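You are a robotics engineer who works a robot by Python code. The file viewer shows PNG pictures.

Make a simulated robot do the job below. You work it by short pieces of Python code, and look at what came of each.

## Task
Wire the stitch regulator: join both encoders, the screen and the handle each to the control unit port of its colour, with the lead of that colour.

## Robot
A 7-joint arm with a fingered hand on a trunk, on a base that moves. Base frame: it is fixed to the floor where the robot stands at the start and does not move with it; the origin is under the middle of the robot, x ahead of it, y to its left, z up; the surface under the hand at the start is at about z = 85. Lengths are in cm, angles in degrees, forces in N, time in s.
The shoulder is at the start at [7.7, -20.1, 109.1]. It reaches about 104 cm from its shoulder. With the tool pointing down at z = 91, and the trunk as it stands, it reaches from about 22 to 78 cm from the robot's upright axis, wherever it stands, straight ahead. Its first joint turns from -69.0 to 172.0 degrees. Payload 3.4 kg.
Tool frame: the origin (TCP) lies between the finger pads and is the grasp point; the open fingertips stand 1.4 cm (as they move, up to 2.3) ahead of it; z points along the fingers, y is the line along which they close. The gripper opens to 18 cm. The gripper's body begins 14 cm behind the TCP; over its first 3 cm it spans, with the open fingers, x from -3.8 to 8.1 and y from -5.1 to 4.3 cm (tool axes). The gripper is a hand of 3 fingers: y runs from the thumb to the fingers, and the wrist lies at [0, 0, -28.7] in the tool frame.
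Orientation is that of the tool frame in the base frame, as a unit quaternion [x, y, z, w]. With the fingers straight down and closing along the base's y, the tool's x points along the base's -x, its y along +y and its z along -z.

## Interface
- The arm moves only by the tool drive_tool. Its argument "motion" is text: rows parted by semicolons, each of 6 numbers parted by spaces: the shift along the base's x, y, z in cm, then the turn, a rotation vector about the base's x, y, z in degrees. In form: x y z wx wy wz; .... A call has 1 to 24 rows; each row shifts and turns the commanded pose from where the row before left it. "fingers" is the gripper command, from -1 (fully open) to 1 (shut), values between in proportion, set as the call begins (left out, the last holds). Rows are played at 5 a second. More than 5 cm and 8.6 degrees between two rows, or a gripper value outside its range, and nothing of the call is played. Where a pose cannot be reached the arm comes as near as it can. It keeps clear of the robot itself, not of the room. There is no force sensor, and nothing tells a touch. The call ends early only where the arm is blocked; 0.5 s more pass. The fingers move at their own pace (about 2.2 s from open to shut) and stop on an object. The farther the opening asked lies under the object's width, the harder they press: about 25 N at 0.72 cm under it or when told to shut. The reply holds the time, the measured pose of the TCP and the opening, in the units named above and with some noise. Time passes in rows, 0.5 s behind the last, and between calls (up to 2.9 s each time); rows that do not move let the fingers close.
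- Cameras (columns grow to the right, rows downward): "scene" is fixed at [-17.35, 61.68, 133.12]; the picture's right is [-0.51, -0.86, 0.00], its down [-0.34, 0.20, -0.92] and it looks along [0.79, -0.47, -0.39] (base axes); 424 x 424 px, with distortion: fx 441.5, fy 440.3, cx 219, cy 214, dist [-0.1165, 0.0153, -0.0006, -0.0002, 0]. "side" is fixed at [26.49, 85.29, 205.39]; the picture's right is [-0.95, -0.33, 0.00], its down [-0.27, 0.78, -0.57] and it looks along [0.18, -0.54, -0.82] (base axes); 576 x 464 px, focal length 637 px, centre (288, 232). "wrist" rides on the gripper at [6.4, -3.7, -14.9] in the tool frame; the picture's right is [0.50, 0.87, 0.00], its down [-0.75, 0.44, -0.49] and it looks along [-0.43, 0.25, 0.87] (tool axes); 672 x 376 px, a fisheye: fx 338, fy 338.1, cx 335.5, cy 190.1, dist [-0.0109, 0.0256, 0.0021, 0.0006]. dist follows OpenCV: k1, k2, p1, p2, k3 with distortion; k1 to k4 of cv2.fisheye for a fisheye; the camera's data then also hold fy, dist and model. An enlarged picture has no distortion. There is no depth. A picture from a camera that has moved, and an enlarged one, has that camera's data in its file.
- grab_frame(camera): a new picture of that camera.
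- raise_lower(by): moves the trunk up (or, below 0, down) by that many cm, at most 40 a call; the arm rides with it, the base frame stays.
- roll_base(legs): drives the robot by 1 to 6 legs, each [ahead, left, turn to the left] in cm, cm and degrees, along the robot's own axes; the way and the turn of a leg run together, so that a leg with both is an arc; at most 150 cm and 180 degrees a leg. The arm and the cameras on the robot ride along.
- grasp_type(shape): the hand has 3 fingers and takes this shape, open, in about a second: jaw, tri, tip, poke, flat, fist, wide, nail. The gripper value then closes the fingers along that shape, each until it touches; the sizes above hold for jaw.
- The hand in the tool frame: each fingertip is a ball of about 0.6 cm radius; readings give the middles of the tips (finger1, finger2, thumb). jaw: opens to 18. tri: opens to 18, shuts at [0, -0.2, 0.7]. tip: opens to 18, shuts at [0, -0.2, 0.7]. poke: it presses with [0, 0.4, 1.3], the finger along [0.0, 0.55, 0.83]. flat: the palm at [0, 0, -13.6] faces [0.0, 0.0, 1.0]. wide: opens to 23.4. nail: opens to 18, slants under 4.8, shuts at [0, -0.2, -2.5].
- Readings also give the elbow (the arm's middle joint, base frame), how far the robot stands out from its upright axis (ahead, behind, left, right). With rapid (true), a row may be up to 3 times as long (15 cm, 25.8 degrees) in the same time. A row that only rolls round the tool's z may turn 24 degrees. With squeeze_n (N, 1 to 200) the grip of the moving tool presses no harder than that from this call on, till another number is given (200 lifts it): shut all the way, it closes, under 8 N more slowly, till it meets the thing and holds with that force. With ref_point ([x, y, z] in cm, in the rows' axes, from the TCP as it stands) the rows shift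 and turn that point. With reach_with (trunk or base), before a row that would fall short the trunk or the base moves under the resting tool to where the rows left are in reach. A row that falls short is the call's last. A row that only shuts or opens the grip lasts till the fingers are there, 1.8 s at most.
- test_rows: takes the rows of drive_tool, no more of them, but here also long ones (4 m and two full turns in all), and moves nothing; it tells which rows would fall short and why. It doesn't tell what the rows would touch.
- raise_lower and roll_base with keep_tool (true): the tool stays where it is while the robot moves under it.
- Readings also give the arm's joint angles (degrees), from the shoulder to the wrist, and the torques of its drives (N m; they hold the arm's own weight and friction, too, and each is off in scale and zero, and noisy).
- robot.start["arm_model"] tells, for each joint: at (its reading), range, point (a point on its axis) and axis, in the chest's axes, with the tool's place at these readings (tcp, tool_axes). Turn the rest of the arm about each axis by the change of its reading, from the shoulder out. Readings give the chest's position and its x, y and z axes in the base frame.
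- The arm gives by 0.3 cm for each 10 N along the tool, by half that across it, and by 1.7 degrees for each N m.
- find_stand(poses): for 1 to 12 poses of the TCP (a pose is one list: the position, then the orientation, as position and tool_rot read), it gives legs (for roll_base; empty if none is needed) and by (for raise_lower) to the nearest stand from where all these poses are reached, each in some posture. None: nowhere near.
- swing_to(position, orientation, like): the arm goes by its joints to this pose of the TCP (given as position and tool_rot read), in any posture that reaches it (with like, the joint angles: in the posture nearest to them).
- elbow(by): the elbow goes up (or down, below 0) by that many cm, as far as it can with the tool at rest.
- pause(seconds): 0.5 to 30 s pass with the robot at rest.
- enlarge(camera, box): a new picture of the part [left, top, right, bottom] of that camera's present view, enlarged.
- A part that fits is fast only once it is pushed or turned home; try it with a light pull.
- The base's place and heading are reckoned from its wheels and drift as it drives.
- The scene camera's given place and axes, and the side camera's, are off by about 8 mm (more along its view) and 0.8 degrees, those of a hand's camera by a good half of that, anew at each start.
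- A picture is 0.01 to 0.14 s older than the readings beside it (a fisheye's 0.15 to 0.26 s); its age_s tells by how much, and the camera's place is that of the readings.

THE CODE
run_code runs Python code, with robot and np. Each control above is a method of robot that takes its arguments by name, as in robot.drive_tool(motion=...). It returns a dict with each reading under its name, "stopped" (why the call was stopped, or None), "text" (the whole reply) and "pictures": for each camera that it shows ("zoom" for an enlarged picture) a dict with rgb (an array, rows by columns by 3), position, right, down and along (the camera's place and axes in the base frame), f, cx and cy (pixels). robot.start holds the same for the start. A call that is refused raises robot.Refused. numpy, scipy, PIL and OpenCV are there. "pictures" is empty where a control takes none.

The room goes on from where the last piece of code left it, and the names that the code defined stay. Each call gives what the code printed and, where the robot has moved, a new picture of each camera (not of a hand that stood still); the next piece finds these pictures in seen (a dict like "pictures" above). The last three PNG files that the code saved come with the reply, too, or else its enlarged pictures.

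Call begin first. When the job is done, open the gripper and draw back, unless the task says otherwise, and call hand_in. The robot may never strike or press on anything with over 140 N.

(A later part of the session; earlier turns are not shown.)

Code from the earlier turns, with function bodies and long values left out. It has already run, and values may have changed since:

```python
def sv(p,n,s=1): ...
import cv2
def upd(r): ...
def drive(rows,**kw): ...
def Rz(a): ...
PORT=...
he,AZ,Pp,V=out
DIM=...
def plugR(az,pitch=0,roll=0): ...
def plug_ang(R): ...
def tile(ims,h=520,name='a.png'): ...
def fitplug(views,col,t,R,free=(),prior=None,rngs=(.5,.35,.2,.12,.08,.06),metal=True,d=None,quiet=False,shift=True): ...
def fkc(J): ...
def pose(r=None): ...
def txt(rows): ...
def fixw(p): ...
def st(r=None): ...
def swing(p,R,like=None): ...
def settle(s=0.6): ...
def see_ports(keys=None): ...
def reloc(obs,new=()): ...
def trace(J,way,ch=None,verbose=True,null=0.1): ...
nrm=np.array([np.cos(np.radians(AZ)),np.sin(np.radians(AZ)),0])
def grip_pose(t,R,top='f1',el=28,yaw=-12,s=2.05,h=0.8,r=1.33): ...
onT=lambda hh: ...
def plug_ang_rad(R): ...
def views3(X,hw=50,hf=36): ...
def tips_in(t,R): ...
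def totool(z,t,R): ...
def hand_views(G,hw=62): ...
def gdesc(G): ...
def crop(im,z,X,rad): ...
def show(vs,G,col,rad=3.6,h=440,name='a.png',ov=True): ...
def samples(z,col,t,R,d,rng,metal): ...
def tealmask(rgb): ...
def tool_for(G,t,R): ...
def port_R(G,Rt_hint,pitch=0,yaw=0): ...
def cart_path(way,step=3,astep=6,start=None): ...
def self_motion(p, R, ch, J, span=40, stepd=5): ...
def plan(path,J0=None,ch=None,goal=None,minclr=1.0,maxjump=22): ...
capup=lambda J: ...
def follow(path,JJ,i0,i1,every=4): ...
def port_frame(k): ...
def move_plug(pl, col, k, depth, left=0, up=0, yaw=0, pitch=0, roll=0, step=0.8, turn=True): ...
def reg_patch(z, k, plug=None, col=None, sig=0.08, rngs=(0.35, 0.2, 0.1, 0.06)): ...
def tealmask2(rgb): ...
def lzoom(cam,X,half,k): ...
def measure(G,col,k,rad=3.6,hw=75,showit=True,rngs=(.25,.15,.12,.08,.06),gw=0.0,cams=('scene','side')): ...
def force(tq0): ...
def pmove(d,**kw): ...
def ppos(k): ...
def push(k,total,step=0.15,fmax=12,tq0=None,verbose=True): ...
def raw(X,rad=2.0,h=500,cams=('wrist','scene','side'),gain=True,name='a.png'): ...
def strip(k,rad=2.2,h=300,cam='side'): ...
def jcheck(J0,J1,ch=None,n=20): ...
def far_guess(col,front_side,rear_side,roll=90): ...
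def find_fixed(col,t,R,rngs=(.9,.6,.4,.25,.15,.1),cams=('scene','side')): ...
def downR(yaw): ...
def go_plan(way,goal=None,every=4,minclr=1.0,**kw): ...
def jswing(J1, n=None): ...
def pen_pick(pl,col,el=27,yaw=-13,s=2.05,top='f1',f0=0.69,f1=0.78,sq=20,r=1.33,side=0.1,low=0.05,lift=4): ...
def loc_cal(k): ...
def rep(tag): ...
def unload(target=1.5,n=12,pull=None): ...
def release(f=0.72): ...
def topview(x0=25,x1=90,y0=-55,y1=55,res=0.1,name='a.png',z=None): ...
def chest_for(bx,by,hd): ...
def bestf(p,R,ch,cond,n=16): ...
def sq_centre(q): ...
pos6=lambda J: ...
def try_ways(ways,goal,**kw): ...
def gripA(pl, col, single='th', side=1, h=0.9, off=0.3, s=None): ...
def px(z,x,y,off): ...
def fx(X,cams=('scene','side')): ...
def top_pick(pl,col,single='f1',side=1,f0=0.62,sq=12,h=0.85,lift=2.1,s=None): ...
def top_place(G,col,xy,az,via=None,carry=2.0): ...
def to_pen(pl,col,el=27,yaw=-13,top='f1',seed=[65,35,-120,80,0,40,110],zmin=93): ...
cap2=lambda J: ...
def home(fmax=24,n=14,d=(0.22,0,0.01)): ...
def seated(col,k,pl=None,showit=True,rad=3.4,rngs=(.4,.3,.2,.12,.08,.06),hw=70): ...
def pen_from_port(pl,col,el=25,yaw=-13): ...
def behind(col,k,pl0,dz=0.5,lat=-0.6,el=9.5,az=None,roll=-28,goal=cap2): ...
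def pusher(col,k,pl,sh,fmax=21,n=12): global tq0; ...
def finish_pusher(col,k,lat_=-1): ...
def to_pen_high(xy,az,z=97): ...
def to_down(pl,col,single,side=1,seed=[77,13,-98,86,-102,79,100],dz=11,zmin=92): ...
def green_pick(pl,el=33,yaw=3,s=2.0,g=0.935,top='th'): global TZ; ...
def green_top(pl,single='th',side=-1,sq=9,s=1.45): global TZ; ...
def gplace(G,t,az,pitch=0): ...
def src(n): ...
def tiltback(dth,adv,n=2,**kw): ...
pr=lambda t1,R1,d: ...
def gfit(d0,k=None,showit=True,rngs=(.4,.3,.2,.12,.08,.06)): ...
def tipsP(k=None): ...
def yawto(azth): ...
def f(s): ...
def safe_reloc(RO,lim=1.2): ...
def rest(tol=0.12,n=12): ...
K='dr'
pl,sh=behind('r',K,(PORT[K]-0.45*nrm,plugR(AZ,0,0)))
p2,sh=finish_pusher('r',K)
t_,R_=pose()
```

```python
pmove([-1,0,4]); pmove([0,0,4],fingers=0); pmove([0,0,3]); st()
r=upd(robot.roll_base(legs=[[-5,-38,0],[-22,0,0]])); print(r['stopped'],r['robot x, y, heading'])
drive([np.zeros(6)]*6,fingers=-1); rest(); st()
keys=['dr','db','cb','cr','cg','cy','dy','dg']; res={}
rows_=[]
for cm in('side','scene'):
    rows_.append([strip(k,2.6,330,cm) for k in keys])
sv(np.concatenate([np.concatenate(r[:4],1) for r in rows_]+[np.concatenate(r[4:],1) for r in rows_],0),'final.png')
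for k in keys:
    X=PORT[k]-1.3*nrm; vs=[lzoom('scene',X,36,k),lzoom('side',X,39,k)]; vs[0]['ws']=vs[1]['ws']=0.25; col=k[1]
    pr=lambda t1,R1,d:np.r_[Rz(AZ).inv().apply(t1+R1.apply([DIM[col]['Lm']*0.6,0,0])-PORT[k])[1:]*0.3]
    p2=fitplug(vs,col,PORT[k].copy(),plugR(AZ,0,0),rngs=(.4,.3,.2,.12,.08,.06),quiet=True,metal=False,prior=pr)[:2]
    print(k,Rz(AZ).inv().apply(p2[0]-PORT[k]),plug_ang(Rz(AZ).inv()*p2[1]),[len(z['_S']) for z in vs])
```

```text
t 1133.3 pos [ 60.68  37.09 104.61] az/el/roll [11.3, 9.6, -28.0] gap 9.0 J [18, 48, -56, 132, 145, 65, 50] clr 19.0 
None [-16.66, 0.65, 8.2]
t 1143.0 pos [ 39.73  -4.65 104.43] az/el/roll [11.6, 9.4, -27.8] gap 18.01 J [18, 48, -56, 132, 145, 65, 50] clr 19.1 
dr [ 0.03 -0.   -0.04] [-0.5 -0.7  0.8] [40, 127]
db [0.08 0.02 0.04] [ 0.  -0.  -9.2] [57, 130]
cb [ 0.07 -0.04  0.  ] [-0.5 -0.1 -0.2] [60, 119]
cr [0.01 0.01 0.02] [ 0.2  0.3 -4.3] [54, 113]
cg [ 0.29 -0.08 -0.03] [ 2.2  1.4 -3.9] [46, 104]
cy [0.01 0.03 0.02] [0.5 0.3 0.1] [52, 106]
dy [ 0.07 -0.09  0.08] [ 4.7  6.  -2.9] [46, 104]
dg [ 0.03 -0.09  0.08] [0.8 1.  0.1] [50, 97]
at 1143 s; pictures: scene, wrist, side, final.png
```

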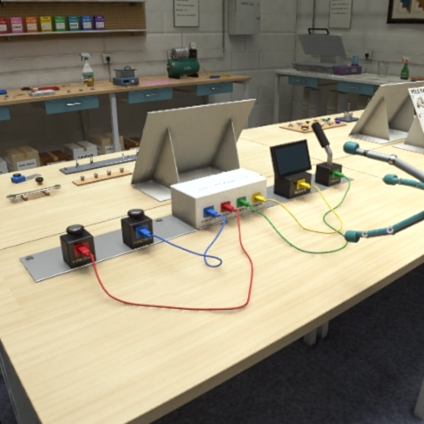

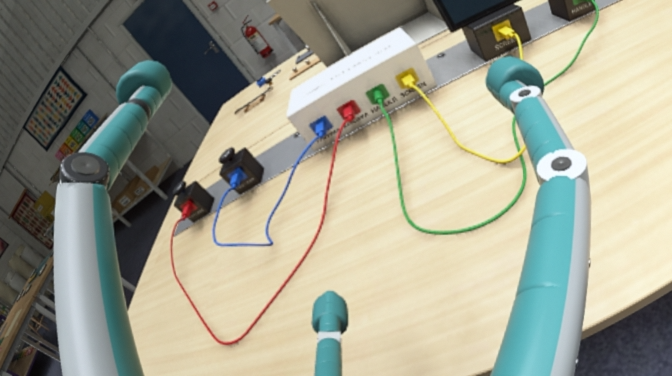

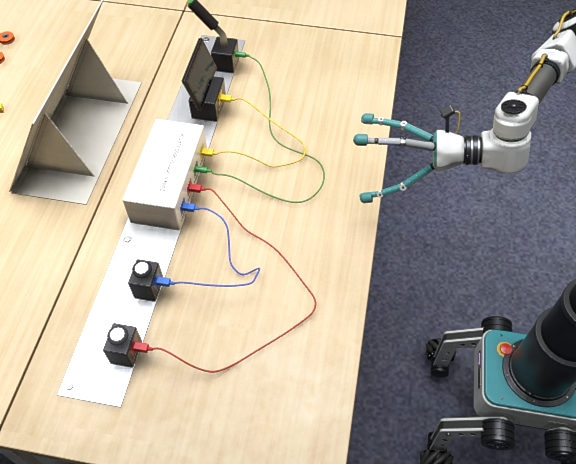

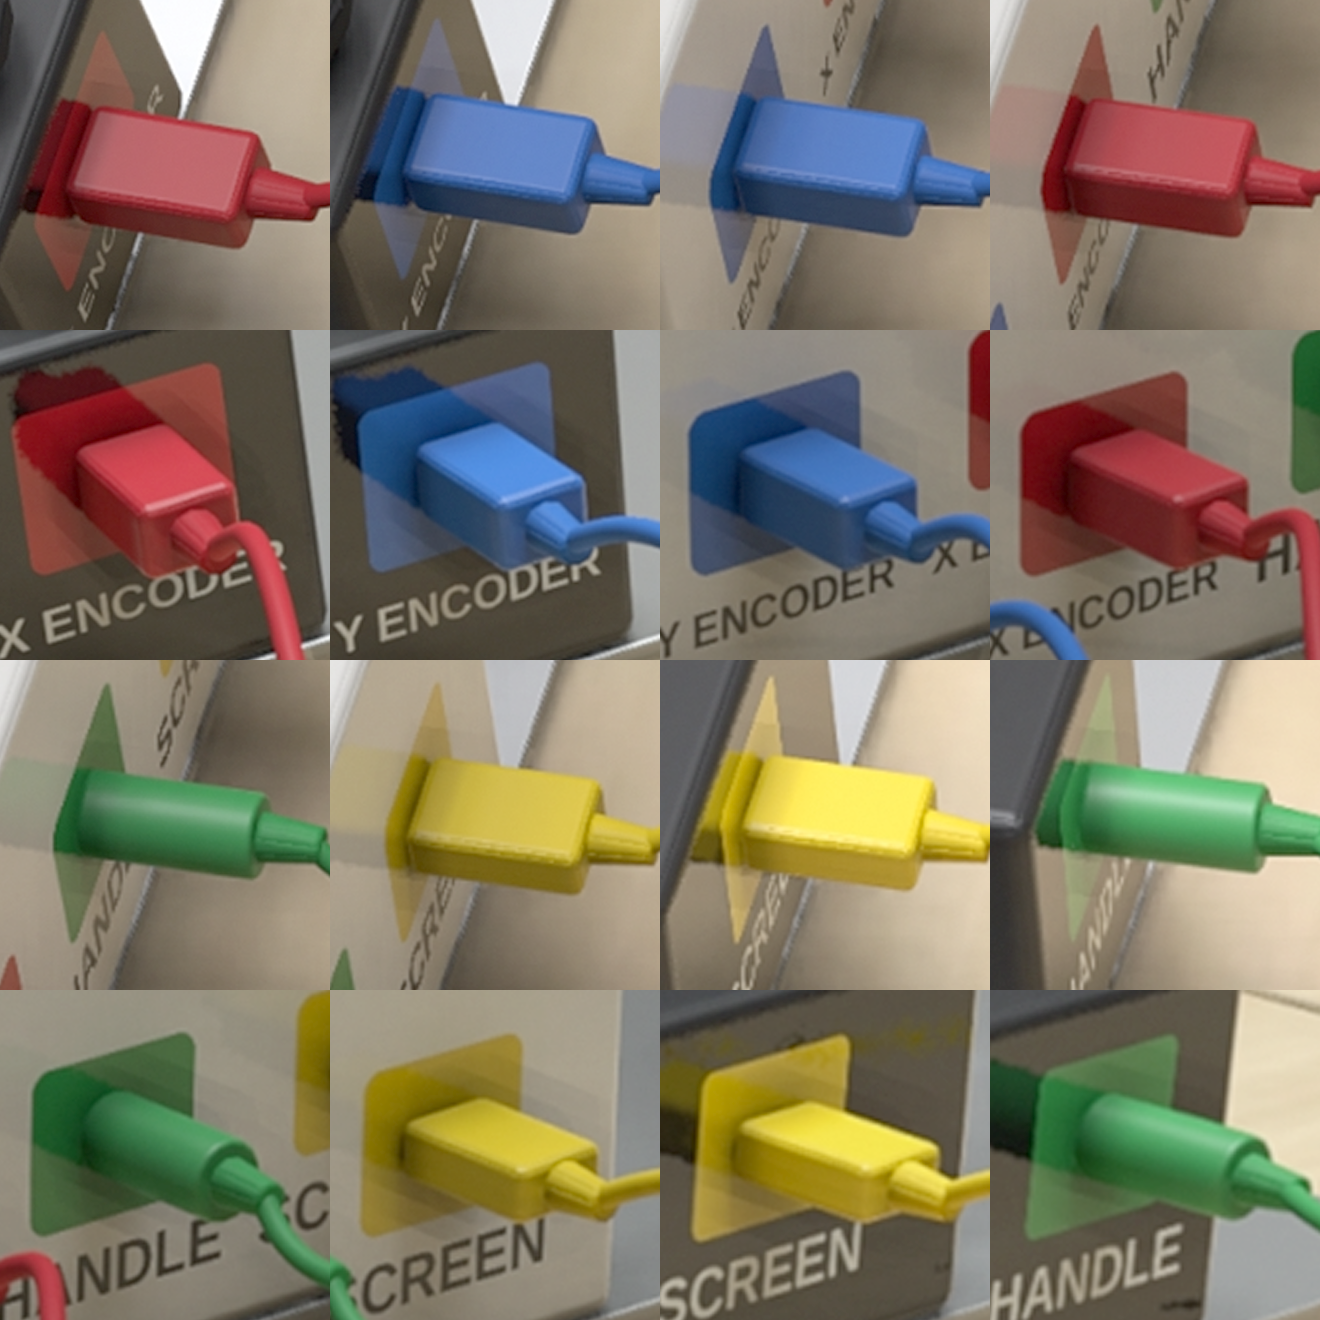

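```python
ims=[]
for cm in('side','scene'):
    a=robot.start['pictures'][cm]['rgb']; b=robot.grab_frame(camera=cm)['pictures'][cm]['rgb']
    ims.append(cv2.resize(cv2.addWeighted(a,0.5,b,0.5,0),None,fx=1.6,fy=1.6,interpolation=cv2.INTER_CUBIC))
tile(ims,740,'cmp.png')
```

```text
at 1143 s; pictures: cmp.png
```

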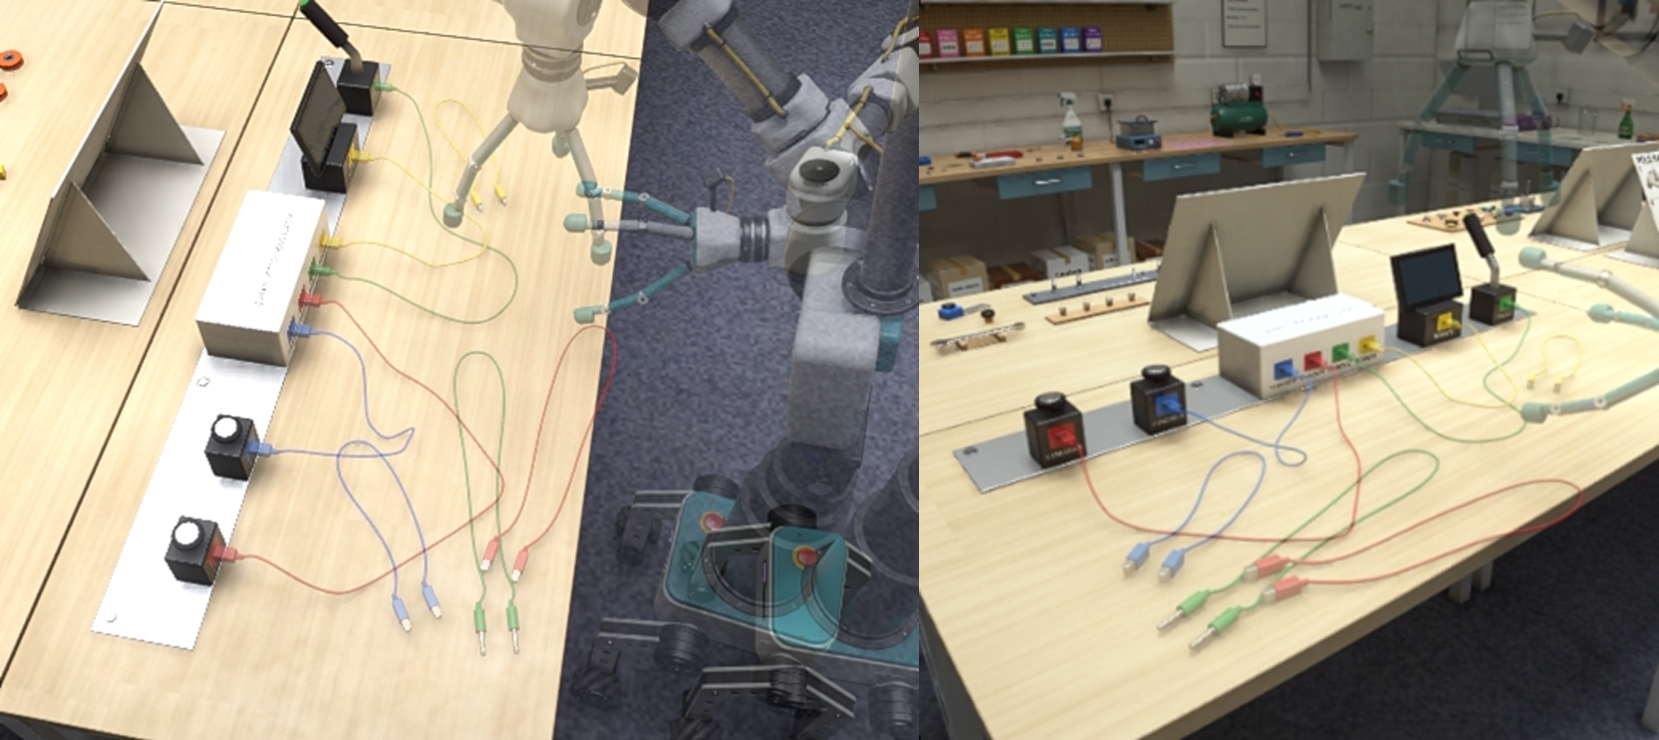

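Request:
hand_in()

```text
Handed in.
```

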